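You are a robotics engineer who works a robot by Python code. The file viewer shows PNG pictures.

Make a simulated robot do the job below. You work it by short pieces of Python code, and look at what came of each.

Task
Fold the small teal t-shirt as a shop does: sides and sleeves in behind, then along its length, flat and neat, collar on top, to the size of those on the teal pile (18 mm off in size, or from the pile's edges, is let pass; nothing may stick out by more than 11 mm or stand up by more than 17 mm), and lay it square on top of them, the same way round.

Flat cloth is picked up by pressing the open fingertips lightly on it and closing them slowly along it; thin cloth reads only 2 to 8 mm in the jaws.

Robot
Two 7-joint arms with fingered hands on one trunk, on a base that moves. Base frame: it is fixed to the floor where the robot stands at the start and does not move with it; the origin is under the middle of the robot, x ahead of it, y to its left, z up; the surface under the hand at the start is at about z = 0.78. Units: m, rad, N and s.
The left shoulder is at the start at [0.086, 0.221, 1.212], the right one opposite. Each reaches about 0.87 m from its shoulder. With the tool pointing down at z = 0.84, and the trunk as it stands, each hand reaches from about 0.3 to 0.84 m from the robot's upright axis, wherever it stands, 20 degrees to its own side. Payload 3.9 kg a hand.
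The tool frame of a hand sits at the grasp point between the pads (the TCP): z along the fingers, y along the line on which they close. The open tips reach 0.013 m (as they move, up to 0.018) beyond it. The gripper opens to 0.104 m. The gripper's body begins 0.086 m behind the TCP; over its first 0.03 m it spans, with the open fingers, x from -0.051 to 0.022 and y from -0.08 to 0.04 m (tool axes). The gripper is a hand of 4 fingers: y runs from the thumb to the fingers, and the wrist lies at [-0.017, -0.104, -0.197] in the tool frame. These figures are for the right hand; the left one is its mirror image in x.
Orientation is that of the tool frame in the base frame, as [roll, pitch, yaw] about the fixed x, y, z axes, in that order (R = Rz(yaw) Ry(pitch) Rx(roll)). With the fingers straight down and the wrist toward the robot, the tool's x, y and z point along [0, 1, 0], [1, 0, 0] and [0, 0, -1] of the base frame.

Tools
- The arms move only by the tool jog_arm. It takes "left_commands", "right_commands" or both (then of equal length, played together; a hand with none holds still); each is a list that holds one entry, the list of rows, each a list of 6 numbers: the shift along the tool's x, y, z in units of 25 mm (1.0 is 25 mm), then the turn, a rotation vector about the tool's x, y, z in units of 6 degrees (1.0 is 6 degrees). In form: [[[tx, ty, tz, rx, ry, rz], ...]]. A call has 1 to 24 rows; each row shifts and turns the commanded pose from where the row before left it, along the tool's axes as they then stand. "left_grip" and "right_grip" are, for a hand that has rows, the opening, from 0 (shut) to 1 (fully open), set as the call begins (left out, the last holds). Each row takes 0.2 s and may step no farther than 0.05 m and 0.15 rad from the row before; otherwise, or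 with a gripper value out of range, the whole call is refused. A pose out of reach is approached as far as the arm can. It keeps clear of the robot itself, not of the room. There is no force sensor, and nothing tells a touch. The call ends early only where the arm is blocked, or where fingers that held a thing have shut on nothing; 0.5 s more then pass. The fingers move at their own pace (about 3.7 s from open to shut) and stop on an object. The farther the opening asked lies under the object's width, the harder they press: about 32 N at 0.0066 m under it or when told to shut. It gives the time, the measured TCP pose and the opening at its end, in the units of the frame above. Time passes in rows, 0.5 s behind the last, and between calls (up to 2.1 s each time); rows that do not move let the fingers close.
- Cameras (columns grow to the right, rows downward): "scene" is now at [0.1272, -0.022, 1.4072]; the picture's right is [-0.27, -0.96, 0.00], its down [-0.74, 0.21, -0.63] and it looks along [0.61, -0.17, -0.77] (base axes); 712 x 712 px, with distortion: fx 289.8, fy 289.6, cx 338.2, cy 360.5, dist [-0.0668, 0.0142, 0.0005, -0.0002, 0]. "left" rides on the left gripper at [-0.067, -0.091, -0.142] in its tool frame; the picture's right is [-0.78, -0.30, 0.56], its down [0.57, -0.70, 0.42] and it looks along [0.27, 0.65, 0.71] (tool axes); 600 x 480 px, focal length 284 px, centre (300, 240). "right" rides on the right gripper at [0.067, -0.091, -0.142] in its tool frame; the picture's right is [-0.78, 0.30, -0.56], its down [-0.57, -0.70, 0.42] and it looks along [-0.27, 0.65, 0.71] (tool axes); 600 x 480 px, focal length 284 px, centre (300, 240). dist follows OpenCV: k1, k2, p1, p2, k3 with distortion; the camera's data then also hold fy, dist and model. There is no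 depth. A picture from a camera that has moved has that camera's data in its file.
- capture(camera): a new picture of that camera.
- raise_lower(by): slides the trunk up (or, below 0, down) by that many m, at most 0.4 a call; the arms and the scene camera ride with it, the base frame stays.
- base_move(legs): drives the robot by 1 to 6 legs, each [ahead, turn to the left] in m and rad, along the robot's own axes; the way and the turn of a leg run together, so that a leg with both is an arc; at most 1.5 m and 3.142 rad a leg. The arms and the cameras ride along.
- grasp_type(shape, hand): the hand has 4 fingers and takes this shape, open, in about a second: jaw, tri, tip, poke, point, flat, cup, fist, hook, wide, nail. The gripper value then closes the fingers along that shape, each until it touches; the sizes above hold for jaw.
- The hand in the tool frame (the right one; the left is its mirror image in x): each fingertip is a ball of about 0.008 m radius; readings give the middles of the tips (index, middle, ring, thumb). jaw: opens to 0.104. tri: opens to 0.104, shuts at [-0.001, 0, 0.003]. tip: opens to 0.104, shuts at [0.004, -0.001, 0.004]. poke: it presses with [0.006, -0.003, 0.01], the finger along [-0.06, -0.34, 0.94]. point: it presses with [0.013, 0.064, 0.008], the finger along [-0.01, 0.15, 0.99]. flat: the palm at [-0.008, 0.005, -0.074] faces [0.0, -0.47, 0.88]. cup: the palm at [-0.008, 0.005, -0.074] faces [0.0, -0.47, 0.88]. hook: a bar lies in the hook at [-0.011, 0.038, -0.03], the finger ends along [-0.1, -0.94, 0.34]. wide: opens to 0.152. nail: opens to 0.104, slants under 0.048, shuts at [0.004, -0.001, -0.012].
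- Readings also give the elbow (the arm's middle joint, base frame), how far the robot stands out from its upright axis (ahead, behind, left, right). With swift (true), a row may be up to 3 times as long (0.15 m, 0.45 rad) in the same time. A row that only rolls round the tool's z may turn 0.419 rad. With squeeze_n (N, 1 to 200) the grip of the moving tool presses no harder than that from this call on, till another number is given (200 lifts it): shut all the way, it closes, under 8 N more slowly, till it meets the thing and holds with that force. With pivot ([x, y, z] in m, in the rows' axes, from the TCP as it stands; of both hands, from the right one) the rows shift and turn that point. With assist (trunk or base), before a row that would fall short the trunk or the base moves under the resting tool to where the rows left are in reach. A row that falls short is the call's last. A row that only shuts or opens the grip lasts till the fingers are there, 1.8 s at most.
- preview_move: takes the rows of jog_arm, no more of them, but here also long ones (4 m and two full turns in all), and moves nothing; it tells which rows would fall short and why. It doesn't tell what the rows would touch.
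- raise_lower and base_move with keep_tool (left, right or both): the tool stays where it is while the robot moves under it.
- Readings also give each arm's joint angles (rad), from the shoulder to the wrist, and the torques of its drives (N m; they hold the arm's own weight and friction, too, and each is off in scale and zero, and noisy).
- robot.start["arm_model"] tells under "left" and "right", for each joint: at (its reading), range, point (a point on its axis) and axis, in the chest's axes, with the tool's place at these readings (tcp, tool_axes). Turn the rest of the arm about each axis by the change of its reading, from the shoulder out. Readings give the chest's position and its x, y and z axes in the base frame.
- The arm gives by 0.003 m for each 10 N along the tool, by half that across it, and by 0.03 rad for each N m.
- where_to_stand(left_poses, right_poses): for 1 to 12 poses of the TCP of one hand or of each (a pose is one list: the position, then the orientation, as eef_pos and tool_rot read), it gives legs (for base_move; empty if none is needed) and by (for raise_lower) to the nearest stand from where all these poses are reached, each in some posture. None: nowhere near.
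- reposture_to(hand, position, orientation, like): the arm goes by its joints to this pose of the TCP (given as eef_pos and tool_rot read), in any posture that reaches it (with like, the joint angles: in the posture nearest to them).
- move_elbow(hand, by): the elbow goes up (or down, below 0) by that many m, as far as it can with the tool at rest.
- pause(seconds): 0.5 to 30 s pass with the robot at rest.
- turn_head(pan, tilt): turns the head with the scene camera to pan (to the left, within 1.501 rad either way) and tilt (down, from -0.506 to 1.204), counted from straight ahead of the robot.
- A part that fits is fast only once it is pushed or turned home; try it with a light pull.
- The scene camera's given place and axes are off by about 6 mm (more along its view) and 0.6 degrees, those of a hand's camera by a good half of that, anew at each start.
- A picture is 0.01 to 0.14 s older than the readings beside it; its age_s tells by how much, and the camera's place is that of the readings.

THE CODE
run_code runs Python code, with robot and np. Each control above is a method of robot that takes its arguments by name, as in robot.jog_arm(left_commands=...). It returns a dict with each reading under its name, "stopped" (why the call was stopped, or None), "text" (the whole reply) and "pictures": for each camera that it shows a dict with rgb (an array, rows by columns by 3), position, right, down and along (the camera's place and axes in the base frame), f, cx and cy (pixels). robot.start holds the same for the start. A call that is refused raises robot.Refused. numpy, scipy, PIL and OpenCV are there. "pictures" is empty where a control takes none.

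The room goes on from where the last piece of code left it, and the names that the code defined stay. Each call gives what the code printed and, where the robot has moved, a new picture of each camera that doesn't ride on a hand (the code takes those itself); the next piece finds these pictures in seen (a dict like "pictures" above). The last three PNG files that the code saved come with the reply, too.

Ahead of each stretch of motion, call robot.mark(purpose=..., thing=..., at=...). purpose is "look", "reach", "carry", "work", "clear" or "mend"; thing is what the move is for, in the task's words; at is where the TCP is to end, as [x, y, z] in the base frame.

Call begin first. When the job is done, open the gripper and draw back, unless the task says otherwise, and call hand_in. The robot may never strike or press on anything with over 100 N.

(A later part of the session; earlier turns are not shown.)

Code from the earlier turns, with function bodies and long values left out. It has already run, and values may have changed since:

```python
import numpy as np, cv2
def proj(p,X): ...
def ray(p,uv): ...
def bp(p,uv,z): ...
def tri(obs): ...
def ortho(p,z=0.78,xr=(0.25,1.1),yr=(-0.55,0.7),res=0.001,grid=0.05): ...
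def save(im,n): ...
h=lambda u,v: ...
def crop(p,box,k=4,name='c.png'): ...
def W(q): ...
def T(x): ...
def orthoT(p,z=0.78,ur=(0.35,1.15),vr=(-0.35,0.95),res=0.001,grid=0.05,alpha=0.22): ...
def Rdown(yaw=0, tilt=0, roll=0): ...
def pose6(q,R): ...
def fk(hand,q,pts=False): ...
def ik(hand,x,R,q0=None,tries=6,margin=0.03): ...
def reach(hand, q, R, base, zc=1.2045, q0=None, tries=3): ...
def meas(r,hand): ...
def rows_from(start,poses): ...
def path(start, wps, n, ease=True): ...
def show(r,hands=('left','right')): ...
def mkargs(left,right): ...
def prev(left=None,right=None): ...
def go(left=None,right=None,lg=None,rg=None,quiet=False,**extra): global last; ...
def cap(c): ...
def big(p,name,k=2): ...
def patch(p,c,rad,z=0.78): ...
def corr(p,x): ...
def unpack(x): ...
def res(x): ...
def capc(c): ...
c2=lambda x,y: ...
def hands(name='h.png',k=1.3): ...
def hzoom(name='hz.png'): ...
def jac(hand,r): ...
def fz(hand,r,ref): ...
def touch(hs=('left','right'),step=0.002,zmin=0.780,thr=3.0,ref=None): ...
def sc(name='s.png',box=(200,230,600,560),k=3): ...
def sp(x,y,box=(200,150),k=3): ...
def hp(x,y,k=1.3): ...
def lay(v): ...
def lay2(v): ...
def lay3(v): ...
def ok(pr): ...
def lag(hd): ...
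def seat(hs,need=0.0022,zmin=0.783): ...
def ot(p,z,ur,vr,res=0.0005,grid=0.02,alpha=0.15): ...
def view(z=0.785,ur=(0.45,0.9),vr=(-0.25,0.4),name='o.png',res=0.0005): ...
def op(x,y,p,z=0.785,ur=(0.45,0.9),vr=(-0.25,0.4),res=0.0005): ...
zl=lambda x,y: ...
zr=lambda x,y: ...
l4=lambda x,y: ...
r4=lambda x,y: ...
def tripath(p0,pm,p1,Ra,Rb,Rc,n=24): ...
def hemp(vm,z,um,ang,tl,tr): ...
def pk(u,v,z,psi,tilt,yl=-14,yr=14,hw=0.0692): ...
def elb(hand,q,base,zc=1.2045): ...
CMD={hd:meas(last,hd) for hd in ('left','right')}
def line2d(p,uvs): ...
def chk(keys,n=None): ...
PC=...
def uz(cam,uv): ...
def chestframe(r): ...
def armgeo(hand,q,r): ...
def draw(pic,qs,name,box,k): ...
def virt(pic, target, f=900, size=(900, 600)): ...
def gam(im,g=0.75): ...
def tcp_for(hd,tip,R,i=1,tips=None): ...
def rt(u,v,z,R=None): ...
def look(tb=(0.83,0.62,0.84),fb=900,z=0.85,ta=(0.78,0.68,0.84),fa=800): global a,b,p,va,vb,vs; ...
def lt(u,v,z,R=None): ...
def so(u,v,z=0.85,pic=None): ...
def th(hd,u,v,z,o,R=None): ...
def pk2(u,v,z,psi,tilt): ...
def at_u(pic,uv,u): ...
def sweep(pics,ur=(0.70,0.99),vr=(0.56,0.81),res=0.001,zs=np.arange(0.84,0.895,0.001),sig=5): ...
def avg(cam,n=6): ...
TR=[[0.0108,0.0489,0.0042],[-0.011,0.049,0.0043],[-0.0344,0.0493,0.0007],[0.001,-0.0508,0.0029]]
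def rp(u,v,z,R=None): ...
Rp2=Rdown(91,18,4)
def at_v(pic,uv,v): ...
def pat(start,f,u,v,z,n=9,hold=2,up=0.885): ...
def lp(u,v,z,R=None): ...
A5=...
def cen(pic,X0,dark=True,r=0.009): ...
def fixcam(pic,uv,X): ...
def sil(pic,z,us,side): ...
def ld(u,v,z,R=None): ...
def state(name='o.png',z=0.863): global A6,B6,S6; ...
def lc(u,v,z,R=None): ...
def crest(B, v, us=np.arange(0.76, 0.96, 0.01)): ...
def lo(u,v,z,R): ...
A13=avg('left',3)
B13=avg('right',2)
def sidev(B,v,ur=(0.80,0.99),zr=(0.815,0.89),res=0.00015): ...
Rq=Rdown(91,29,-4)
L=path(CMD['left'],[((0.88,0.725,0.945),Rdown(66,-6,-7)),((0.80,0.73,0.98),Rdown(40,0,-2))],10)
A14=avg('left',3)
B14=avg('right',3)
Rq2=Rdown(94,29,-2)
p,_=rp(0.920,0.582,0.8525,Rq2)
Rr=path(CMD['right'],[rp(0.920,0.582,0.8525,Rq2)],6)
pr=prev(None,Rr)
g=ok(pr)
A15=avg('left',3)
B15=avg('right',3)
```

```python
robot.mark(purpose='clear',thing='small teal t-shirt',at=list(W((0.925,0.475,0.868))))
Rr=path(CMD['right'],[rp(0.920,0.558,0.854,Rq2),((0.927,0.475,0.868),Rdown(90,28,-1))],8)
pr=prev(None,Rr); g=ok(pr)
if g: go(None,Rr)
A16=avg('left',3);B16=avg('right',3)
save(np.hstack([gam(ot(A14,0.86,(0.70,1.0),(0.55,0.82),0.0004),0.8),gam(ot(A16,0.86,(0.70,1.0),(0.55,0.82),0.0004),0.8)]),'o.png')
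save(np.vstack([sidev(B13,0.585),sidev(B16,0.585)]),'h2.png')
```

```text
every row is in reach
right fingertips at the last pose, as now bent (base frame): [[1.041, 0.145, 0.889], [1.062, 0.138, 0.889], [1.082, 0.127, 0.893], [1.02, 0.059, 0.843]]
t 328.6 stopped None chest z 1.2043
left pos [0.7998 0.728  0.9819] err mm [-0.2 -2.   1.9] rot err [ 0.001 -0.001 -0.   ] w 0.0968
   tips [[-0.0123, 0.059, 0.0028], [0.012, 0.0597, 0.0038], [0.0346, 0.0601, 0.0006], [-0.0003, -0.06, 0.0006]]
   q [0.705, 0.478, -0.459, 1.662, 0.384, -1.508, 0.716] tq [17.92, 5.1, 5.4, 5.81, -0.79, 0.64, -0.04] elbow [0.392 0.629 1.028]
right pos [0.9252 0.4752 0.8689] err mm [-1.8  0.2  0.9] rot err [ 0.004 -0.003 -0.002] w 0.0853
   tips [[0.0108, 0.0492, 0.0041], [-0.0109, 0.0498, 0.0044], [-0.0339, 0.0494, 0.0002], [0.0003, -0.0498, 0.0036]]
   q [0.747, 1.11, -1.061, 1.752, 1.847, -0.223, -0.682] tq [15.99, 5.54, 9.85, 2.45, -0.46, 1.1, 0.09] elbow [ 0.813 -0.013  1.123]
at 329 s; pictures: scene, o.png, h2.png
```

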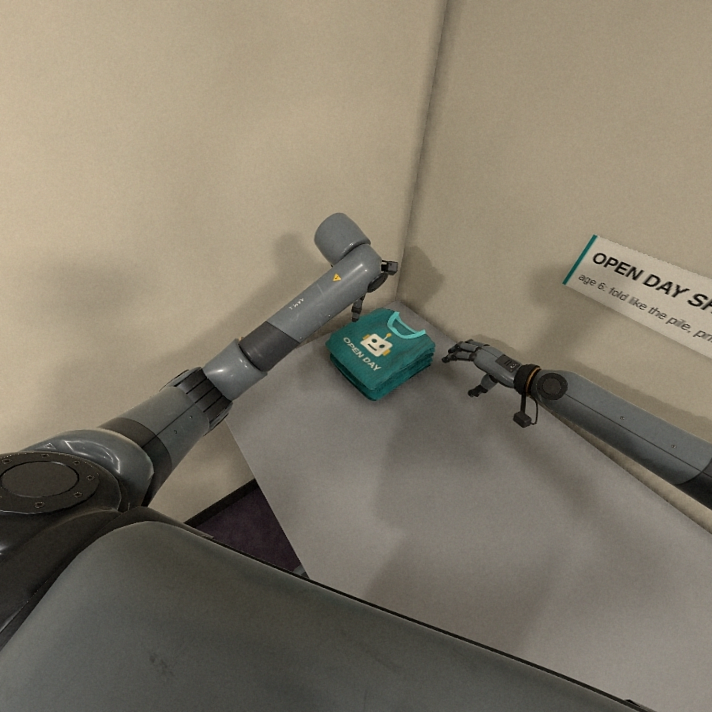

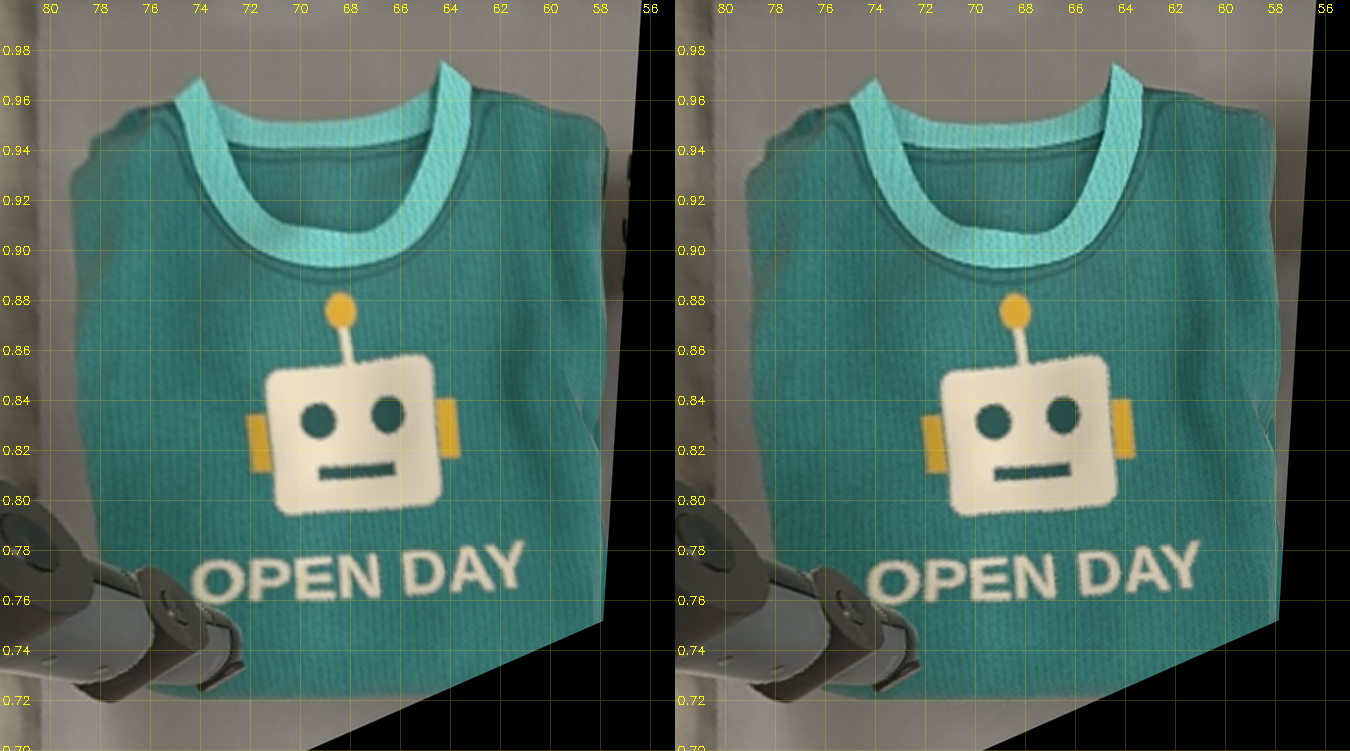

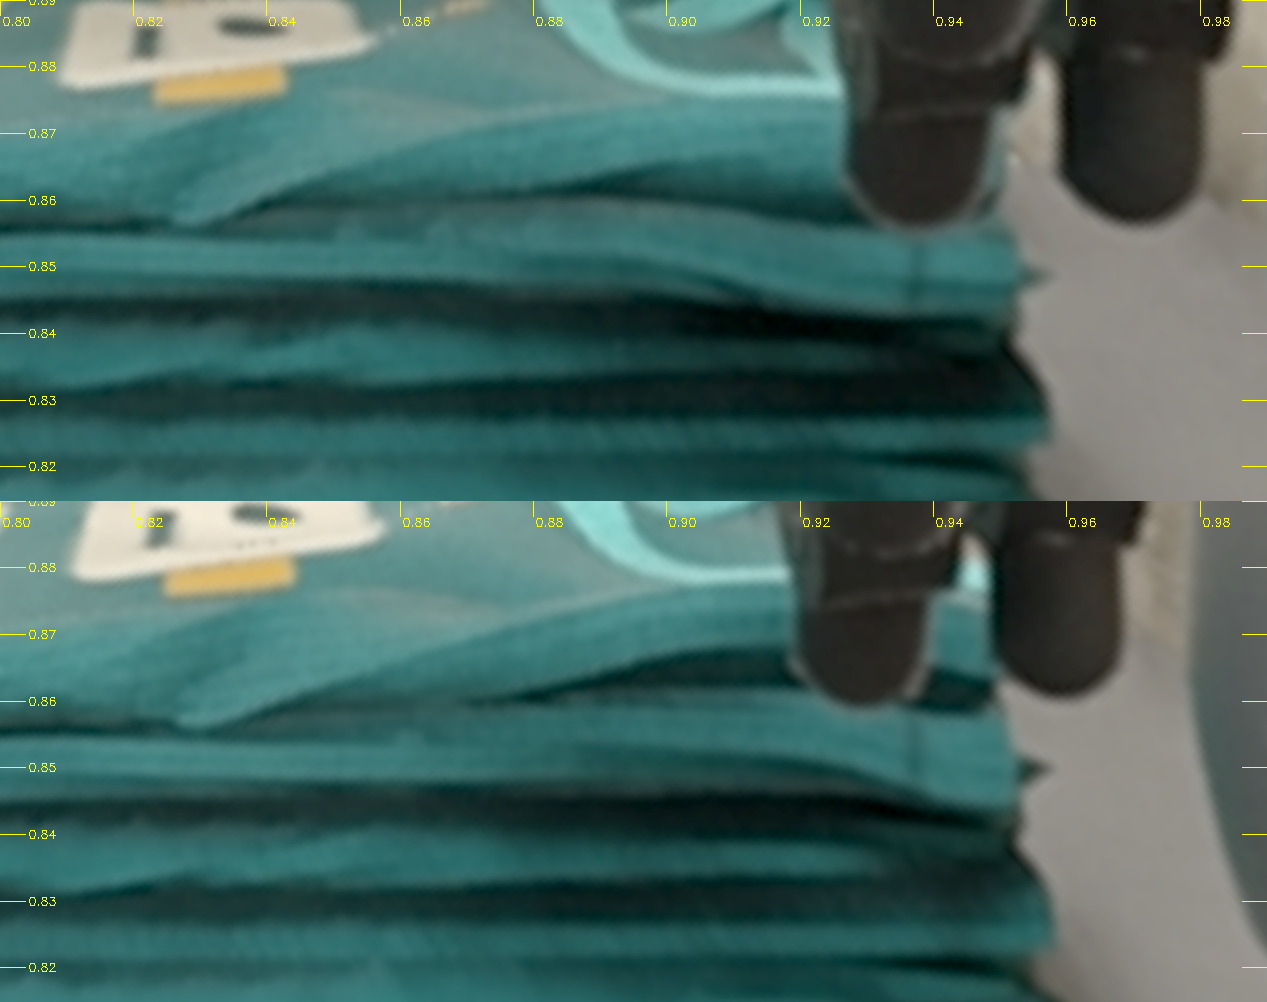

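```python
S16=avg('scene',4)
def sweep(P1,P2,u,v,zs=np.arange(0.845,0.885,0.0005),h=0.012):
    best=[]
    for z in zs:
        a=orthoT(P1,z,(u-h,u+h),(v-h,v+h),0.0005,0).astype(float).sum(-1); b=orthoT(P2,z,(u-h,u+h),(v-h,v+h),0.0005,0).astype(float).sum(-1)
        a=a-a.mean(); b=b-b.mean(); best.append((a*b).sum()/np.sqrt((a*a).sum()*(b*b).sum()+1e-9))
    i=int(np.argmax(best)); return round(zs[i],4),round(best[i],2)
pts=[(0.765,0.735),(0.767,0.70),(0.77,0.66),(0.772,0.62),(0.797,0.707),(0.812,0.678),(0.80,0.648),(0.832,0.693),(0.835,0.665),(0.853,0.71),(0.857,0.65),(0.875,0.684),(0.897,0.685),(0.915,0.725),(0.915,0.645),(0.945,0.69),(0.958,0.742),(0.963,0.64)]
for u,v in pts: print((u,v),'L-L',sweep(A16,A13,u,v),'L-S',sweep(A16,S16,u,v),'L-A5',sweep(A16,A5,u,v))
save(np.hstack([gam(virt(S16,(0.85,0.68,0.84),2200,(900,750))['rgb'],0.8),gam(virt(PC,(0.85,0.68,0.84),2200,(900,750))['rgb'],0.8)]),'o.png')
save(gam(virt(B16,(0.84,0.64,0.85),1400,(1500,650))['rgb'],0.75),'h2.png')
```

```text
(0.765, 0.735) L-L (np.float64(0.8655), np.float64(0.68)) L-S (np.float64(0.868), np.float64(0.81)) L-A5 (np.float64(0.863), np.float64(0.59))
(0.767, 0.7) L-L (np.float64(0.8585), np.float64(0.66)) L-S (np.float64(0.861), np.float64(0.75)) L-A5 (np.float64(0.8555), np.float64(0.72))
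(0.77, 0.66) L-L (np.float64(0.8625), np.float64(0.0)) L-S (np.float64(0.859), np.float64(0.85)) L-A5 (np.float64(0.8555), np.float64(0.88))
(0.772, 0.62) L-L (np.float64(0.845), np.float64(0.0)) L-S (np.float64(0.859), np.float64(0.92)) L-A5 (np.float64(0.856), np.float64(0.92))
(0.797, 0.707) L-L (np.float64(0.86), np.float64(0.96)) L-S (np.float64(0.861), np.float64(0.98)) L-A5 (np.float64(0.857), np.float64(0.98))
(0.812, 0.678) L-L (np.float64(0.8575), np.float64(0.96)) L-S (np.float64(0.859), np.float64(0.96)) L-A5 (np.float64(0.854), np.float64(0.98))
(0.8, 0.648) L-L (np.float64(0.845), np.float64(0.51)) L-S (np.float64(0.8595), np.float64(0.98)) L-A5 (np.float64(0.855), np.float64(0.97))
(0.832, 0.693) L-L (np.float64(0.857), np.float64(0.92)) L-S (np.float64(0.859), np.float64(0.96)) L-A5 (np.float64(0.855), np.float64(0.92))
(0.835, 0.665) L-L (np.float64(0.8585), np.float64(0.9)) L-S (np.float64(0.8595), np.float64(0.95)) L-A5 (np.float64(0.856), np.float64(0.92))
(0.853, 0.71) L-L (np.float64(0.8745), np.float64(0.57)) L-S (np.float64(0.8595), np.float64(0.98)) L-A5 (np.float64(0.8545), np.float64(0.96))
(0.857, 0.65) L-L (np.float64(0.864), np.float64(0.96)) L-S (np.float64(0.8645), np.float64(0.97)) L-A5 (np.float64(0.861), np.float64(0.97))
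(0.875, 0.684) L-L (np.float64(0.8805), np.float64(0.16)) L-S (np.float64(0.864), np.float64(0.9)) L-A5 (np.float64(0.8625), np.float64(0.92))
(0.897, 0.685) L-L (np.float64(0.882), np.float64(0.55)) L-S (np.float64(0.866), np.float64(0.9)) L-A5 (np.float64(0.861), np.float64(0.91))
(0.915, 0.725) L-L (np.float64(0.8545), np.float64(0.91)) L-S (np.float64(0.8535), np.float64(0.88)) L-A5 (np.float64(0.8545), np.float64(0.82))
(0.915, 0.645) L-L (np.float64(0.856), np.float64(0.97)) L-S (np.float64(0.857), np.float64(0.91)) L-A5 (np.float64(0.846), np.float64(0.86))
(0.945, 0.69) L-L (np.float64(0.8475), np.float64(0.95)) L-S (np.float64(0.849), np.float64(0.93)) L-A5 (np.float64(0.845), np.float64(0.89))
(0.958, 0.742) L-L (np.float64(0.862), np.float64(0.75)) L-S (np.float64(0.8615), np.float64(0.91)) L-A5 (np.float64(0.8465), np.float64(0.9))
(0.963, 0.64) L-L (np.float64(0.8615), np.float64(0.81)) L-S (np.float64(0.8605), np.float64(0.83)) L-A5 (np.float64(0.865), np.float64(0.51))
at 332 s; pictures: o.png, h2.png
```

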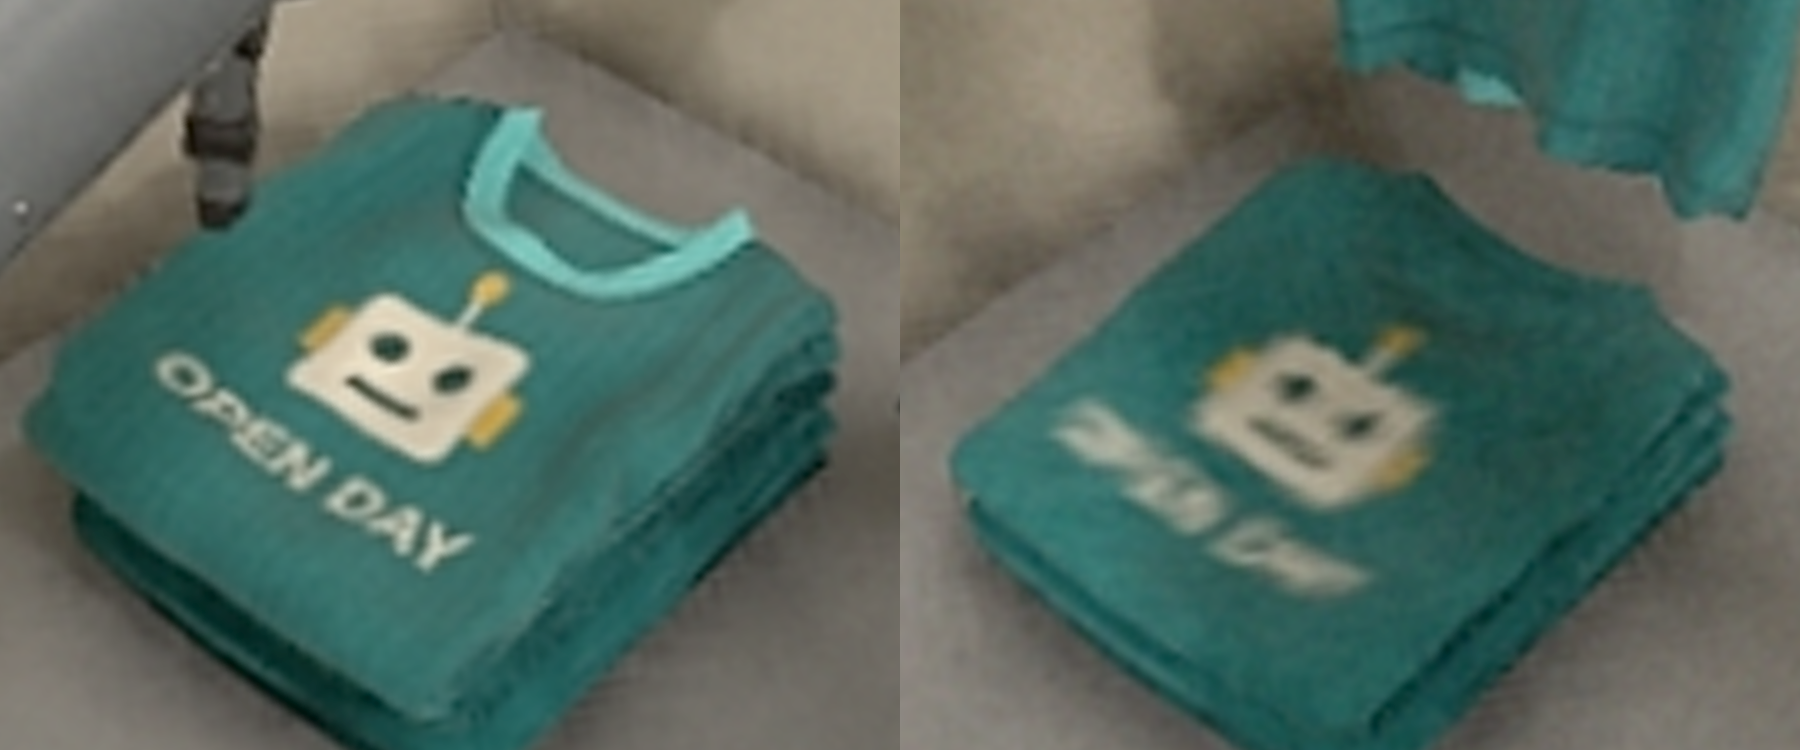

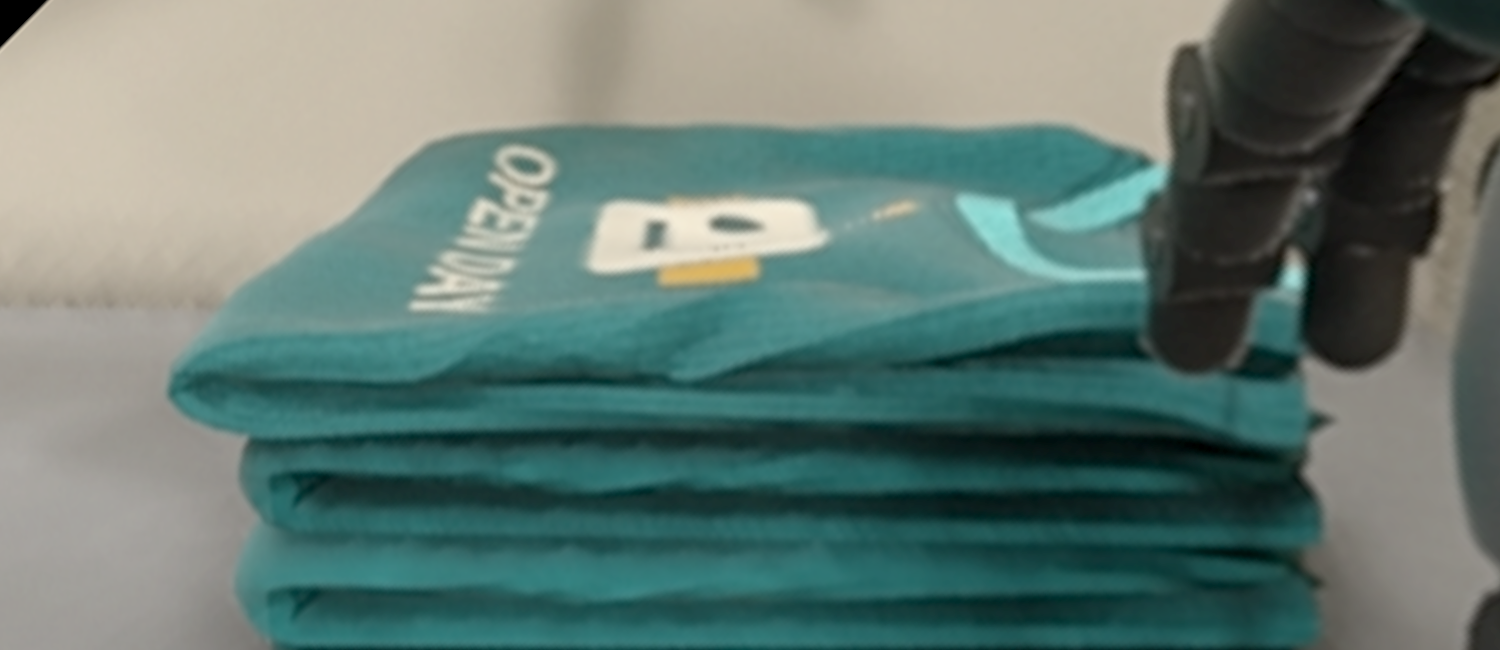

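```python
def sweep2(P1,P2,u,v,hu=0.014,hv=0.016,zs=np.arange(0.845,0.885,0.0005)):
    best=[]
    for z in zs:
        a=cv2.GaussianBlur(orthoT(P1,z,(u-hu,u+hu),(v-hv,v+hv),0.0005,0).astype(float)[...,0],(0,0),sigmaX=5,sigmaY=1.5); b=cv2.GaussianBlur(orthoT(P2,z,(u-hu,u+hu),(v-hv,v+hv),0.0005,0).astype(float)[...,0],(0,0),1)
        a=a-a.mean(); b=b-b.mean(); best.append((a*b).sum()/np.sqrt((a*a).sum()*(b*b).sum()+1e-9))
    i=int(np.argmax(best)); return float(round(zs[i],4)),float(round(best[i],2))
for u,v in [(0.768,0.735),(0.767,0.70),(0.772,0.62),(0.80,0.707),(0.812,0.678),(0.803,0.648),(0.832,0.693),(0.83,0.645),(0.85,0.71),(0.855,0.65),(0.875,0.684),(0.897,0.70)]:
    print((u,v),sweep2(A16,B16,u,v))
for v in (0.75,0.76,0.77): print(v,np.array(crest(B16,v)))
print(T(B16['position']))
save(np.vstack([sidev(B16,0.59,ur=(0.70,0.97),zr=(0.825,0.89),res=0.0002),sidev(B16,0.765,ur=(0.70,0.97),zr=(0.825,0.89),res=0.0002)]),'h2.png')
```

```text
(0.768, 0.735) (0.8735, 0.66)
(0.767, 0.7) (0.8565, 0.56)
(0.772, 0.62) (0.8615, 0.9)
(0.8, 0.707) (0.8635, 0.95)
(0.812, 0.678) (0.8605, 0.6)
(0.803, 0.648) (0.862, 0.94)
(0.832, 0.693) (0.8615, 0.85)
(0.83, 0.645) (0.861, 0.8)
(0.85, 0.71) (0.864, 0.94)
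(0.855, 0.65) (0.8665, 0.93)
(0.875, 0.684) (0.868, 0.51)
(0.897, 0.7) (0.86, 0.46)
0.75 [0.876  0.877  0.878  0.8778 0.8778 0.8778 0.8788 0.8788 0.8785 0.8778
 0.8785 0.879  0.879  0.8788 0.8785 0.879  0.8798 0.8798 0.8763 0.8725]
0.76 [0.8745 0.8755 0.8763 0.876  0.876  0.876  0.877  0.877  0.8768 0.876
 0.8768 0.8773 0.8773 0.8773 0.8768 0.8773 0.878  0.8783 0.8753 0.8713]
0.77 [0.8728 0.874  0.8745 0.8745 0.8743 0.8743 0.8753 0.8753 0.875  0.8743
 0.875  0.8755 0.8755 0.8755 0.8748 0.8755 0.8763 0.8765 0.8743 0.87  ]
[0.85466545 0.32368682 0.95251919]
at 332 s; pictures: h2.png
```

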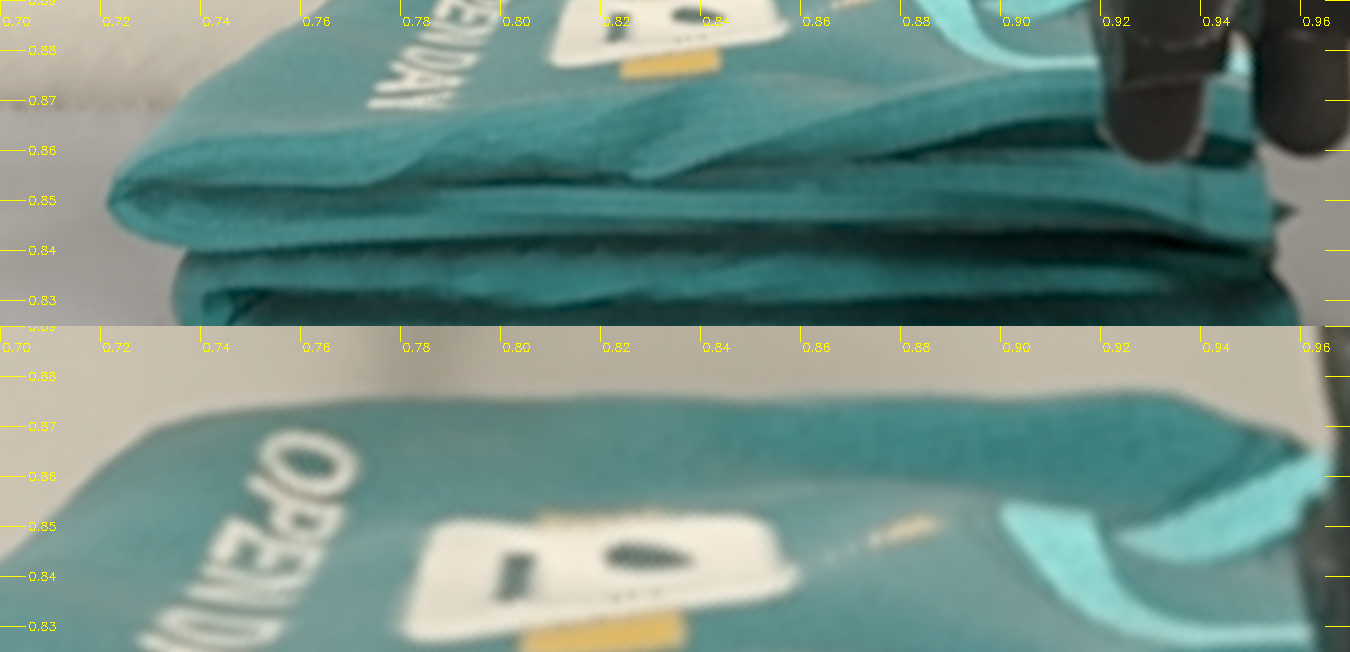

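```python
robot.mark(purpose='clear',thing='small teal t-shirt',at=list(W((0.66,0.755,1.02))))
L=path(CMD['left'],[((0.66,0.755,1.02),Rdown(3,0,0))],12)
Rr=path(CMD['right'],[((0.895,0.43,0.93),Rdown(82,25)),((0.83,0.38,0.99),Rdown(68,15))],12)
pr=prev(L,Rr); g=ok(pr)
if g: go(L,Rr,lg=1.0,rg=1.0)
A17,S17,B17=avg('left',3),avg('scene',3),avg('right',3)
save(np.hstack([gam(ot(A5,0.863,(0.69,1.0),(0.54,0.83),0.00045),0.85),gam(ot(A17,0.863,(0.69,1.0),(0.54,0.83),0.00045),0.85),gam(ot(PC,0.839,(0.69,1.0),(0.54,0.83),0.00045),0.85)]),'o.png')
save(np.hstack([gam(virt(S17,(0.85,0.68,0.84),2200,(900,750))['rgb'],0.8),gam(virt(B17,(0.85,0.68,0.84),1200,(900,750))['rgb'],0.8)]),'h2.png')
us=[0.74,0.76,0.80,0.84,0.88,0.90,0.92,0.935]
print(us);print('l',sil(A17,0.862,us,'l'));print('r',sil(A17,0.862,us,'r'))
```

```text
every row is in reach
left fingertips at the last pose, as now bent (base frame): [[0.943, 0.426, 1.019], [0.952, 0.447, 1.018], [0.959, 0.47, 1.022], [0.835, 0.475, 1.021]]
right fingertips at the last pose, as now bent (base frame): [[0.935, 0.089, 1.0], [0.952, 0.074, 1.0], [0.967, 0.057, 1.004], [0.877, 0.012, 0.975]]
t 334.7 stopped None chest z 1.205
left pos [0.6593 0.7531 1.0218] err mm [-0.7 -1.9  1.8] rot err [ 0.    -0.004 -0.001] w 0.0968
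   tips [[-0.0123, 0.059, 0.0028], [0.012, 0.0597, 0.0038], [0.0346, 0.0601, 0.0006], [-0.0003, -0.06, 0.0006]]
   q [0.426, 0.766, -0.066, 2.004, 1.012, -1.55, -0.017] tq [14.6, 8.96, 5.77, 4.22, -0.33, 0.73, 0.0] elbow [0.275 0.658 1.031]
right pos [0.8277 0.3792 0.9906] err mm [-2.3 -0.8  0.6] rot err [-0.    -0.003 -0.001] w 0.1017
   tips [[0.012, 0.0591, 0.0031], [-0.0111, 0.0591, 0.0041], [-0.0347, 0.0602, -0.0002], [-0.0001, -0.0606, 0.0004]]
   q [0.274, 1.396, -0.592, 2.491, 0.593, -0.775, 0.822] tq [9.97, 5.2, 7.71, 2.86, -0.93, 0.86, 0.08] elbow [ 0.762 -0.118  1.151]
[0.74, 0.76, 0.8, 0.84, 0.88, 0.9, 0.92, 0.935]
l [np.float64(0.7705), np.float64(0.7745), np.float64(0.78), np.float64(0.786), np.float64(0.786), np.float64(0.788), np.float64(0.788), np.float64(0.7775)]
r [np.float64(0.581), np.float64(0.581), np.float64(0.581), np.float64(0.5805), np.float64(0.579), np.float64(0.5805), np.float64(0.582), np.float64(0.581)]
at 336 s; pictures: scene, o.png, h2.png
```

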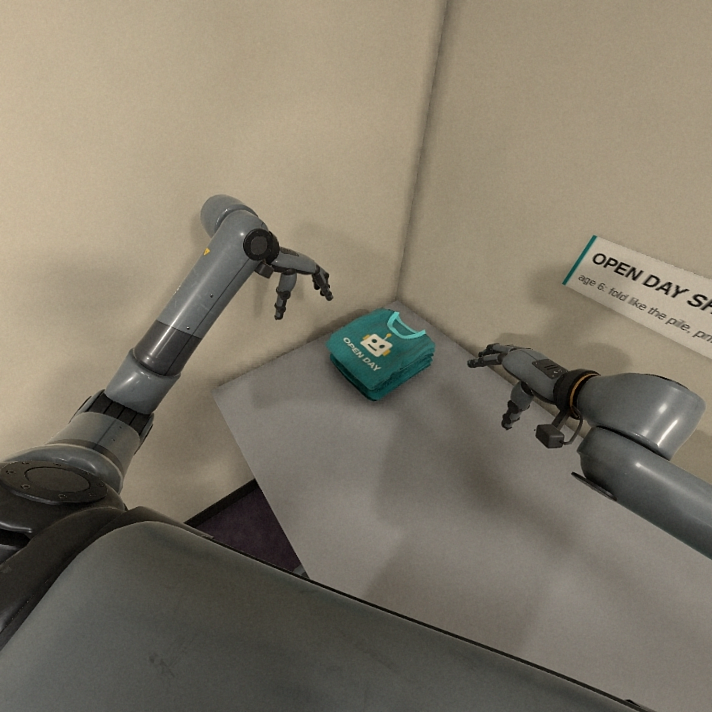

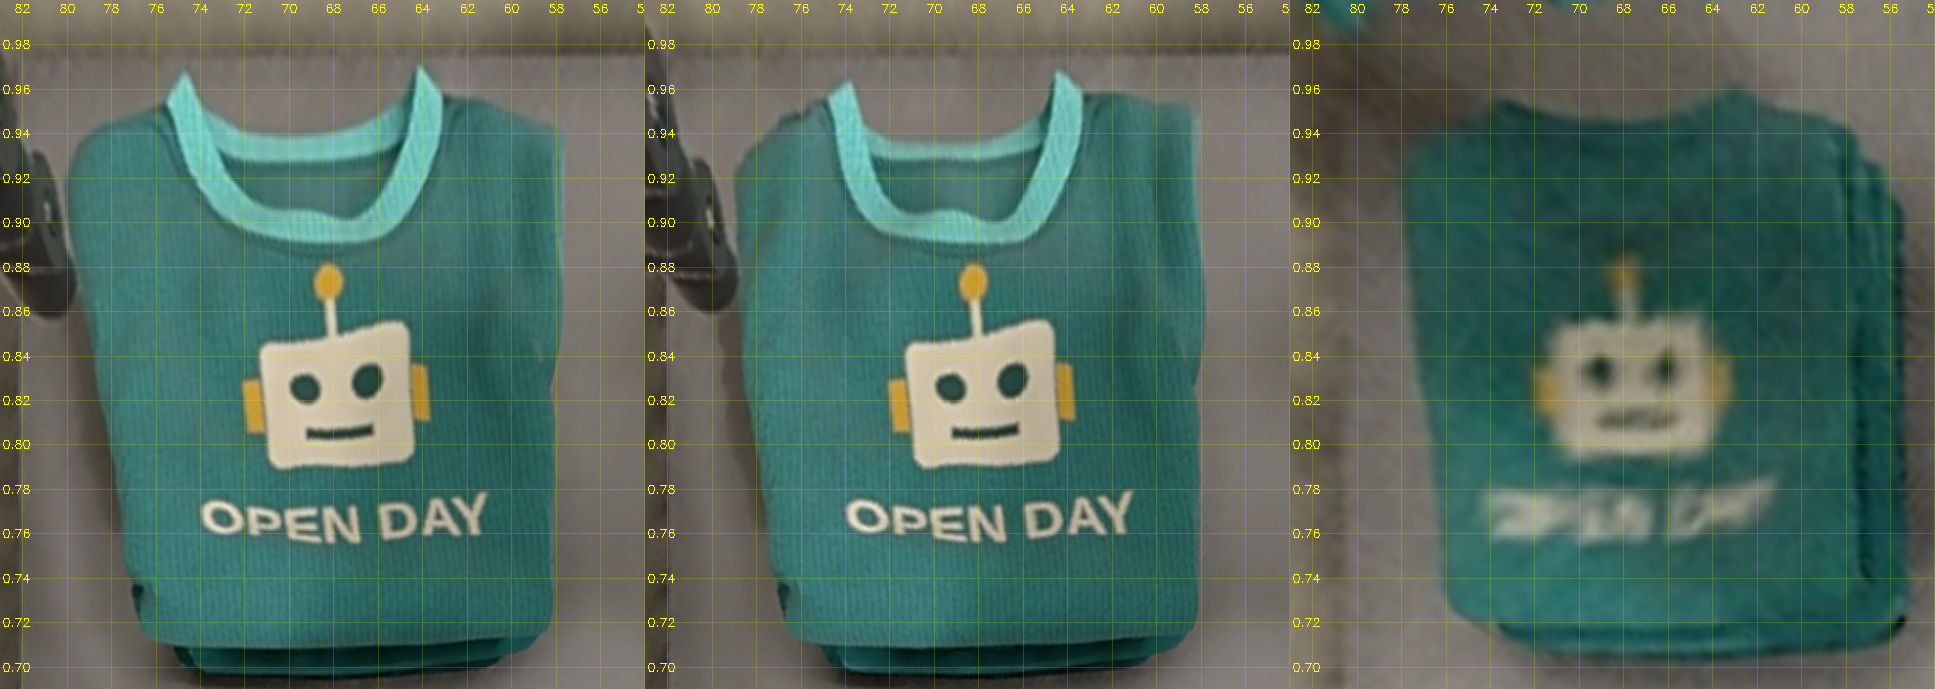

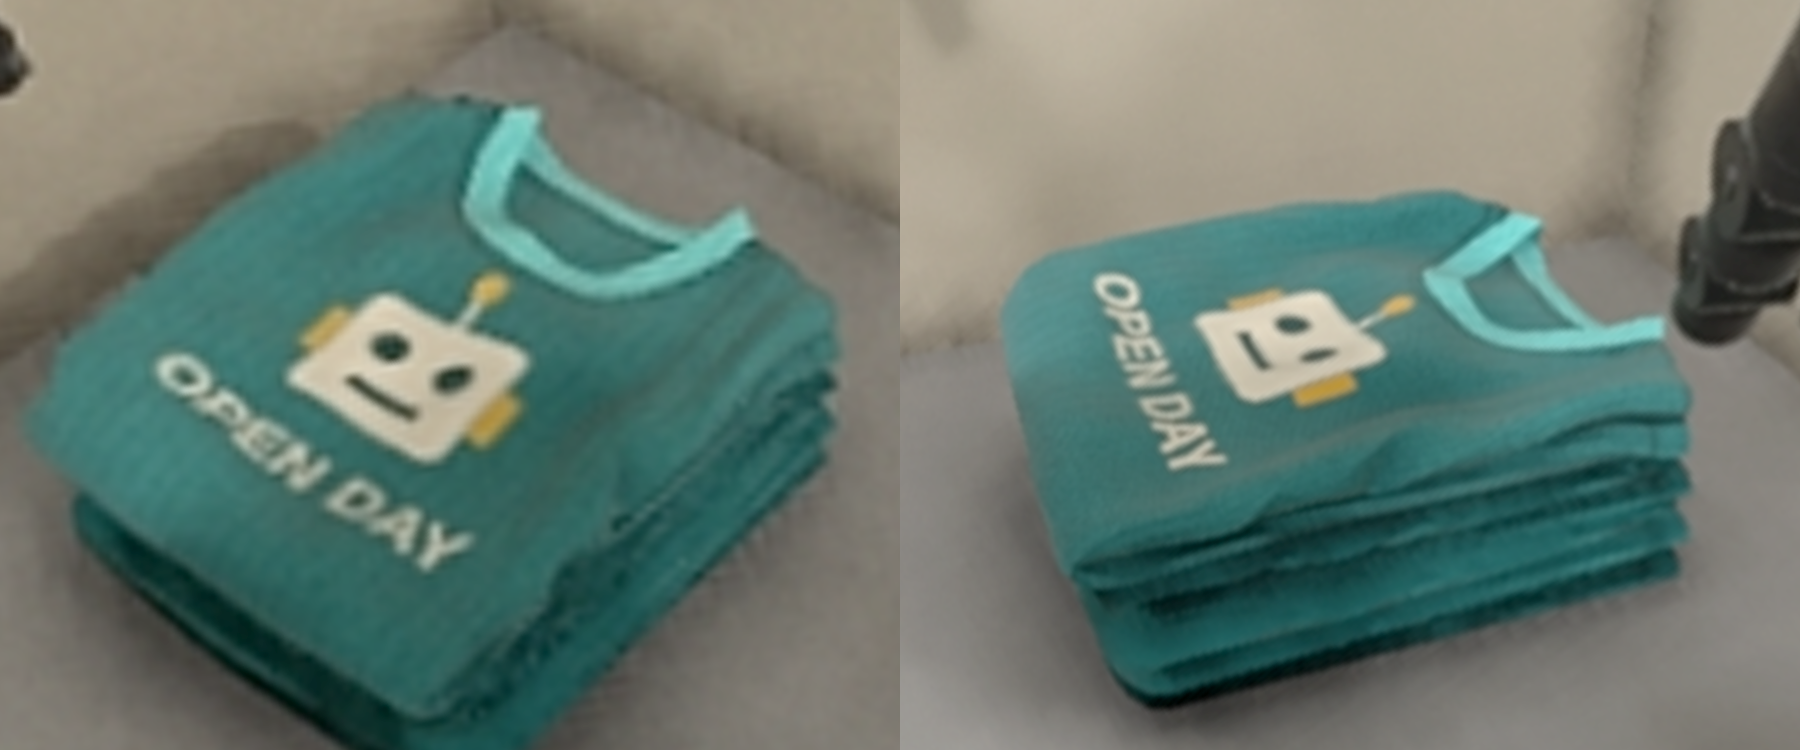

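Request:
hand_in()

```text
Handed in.
```

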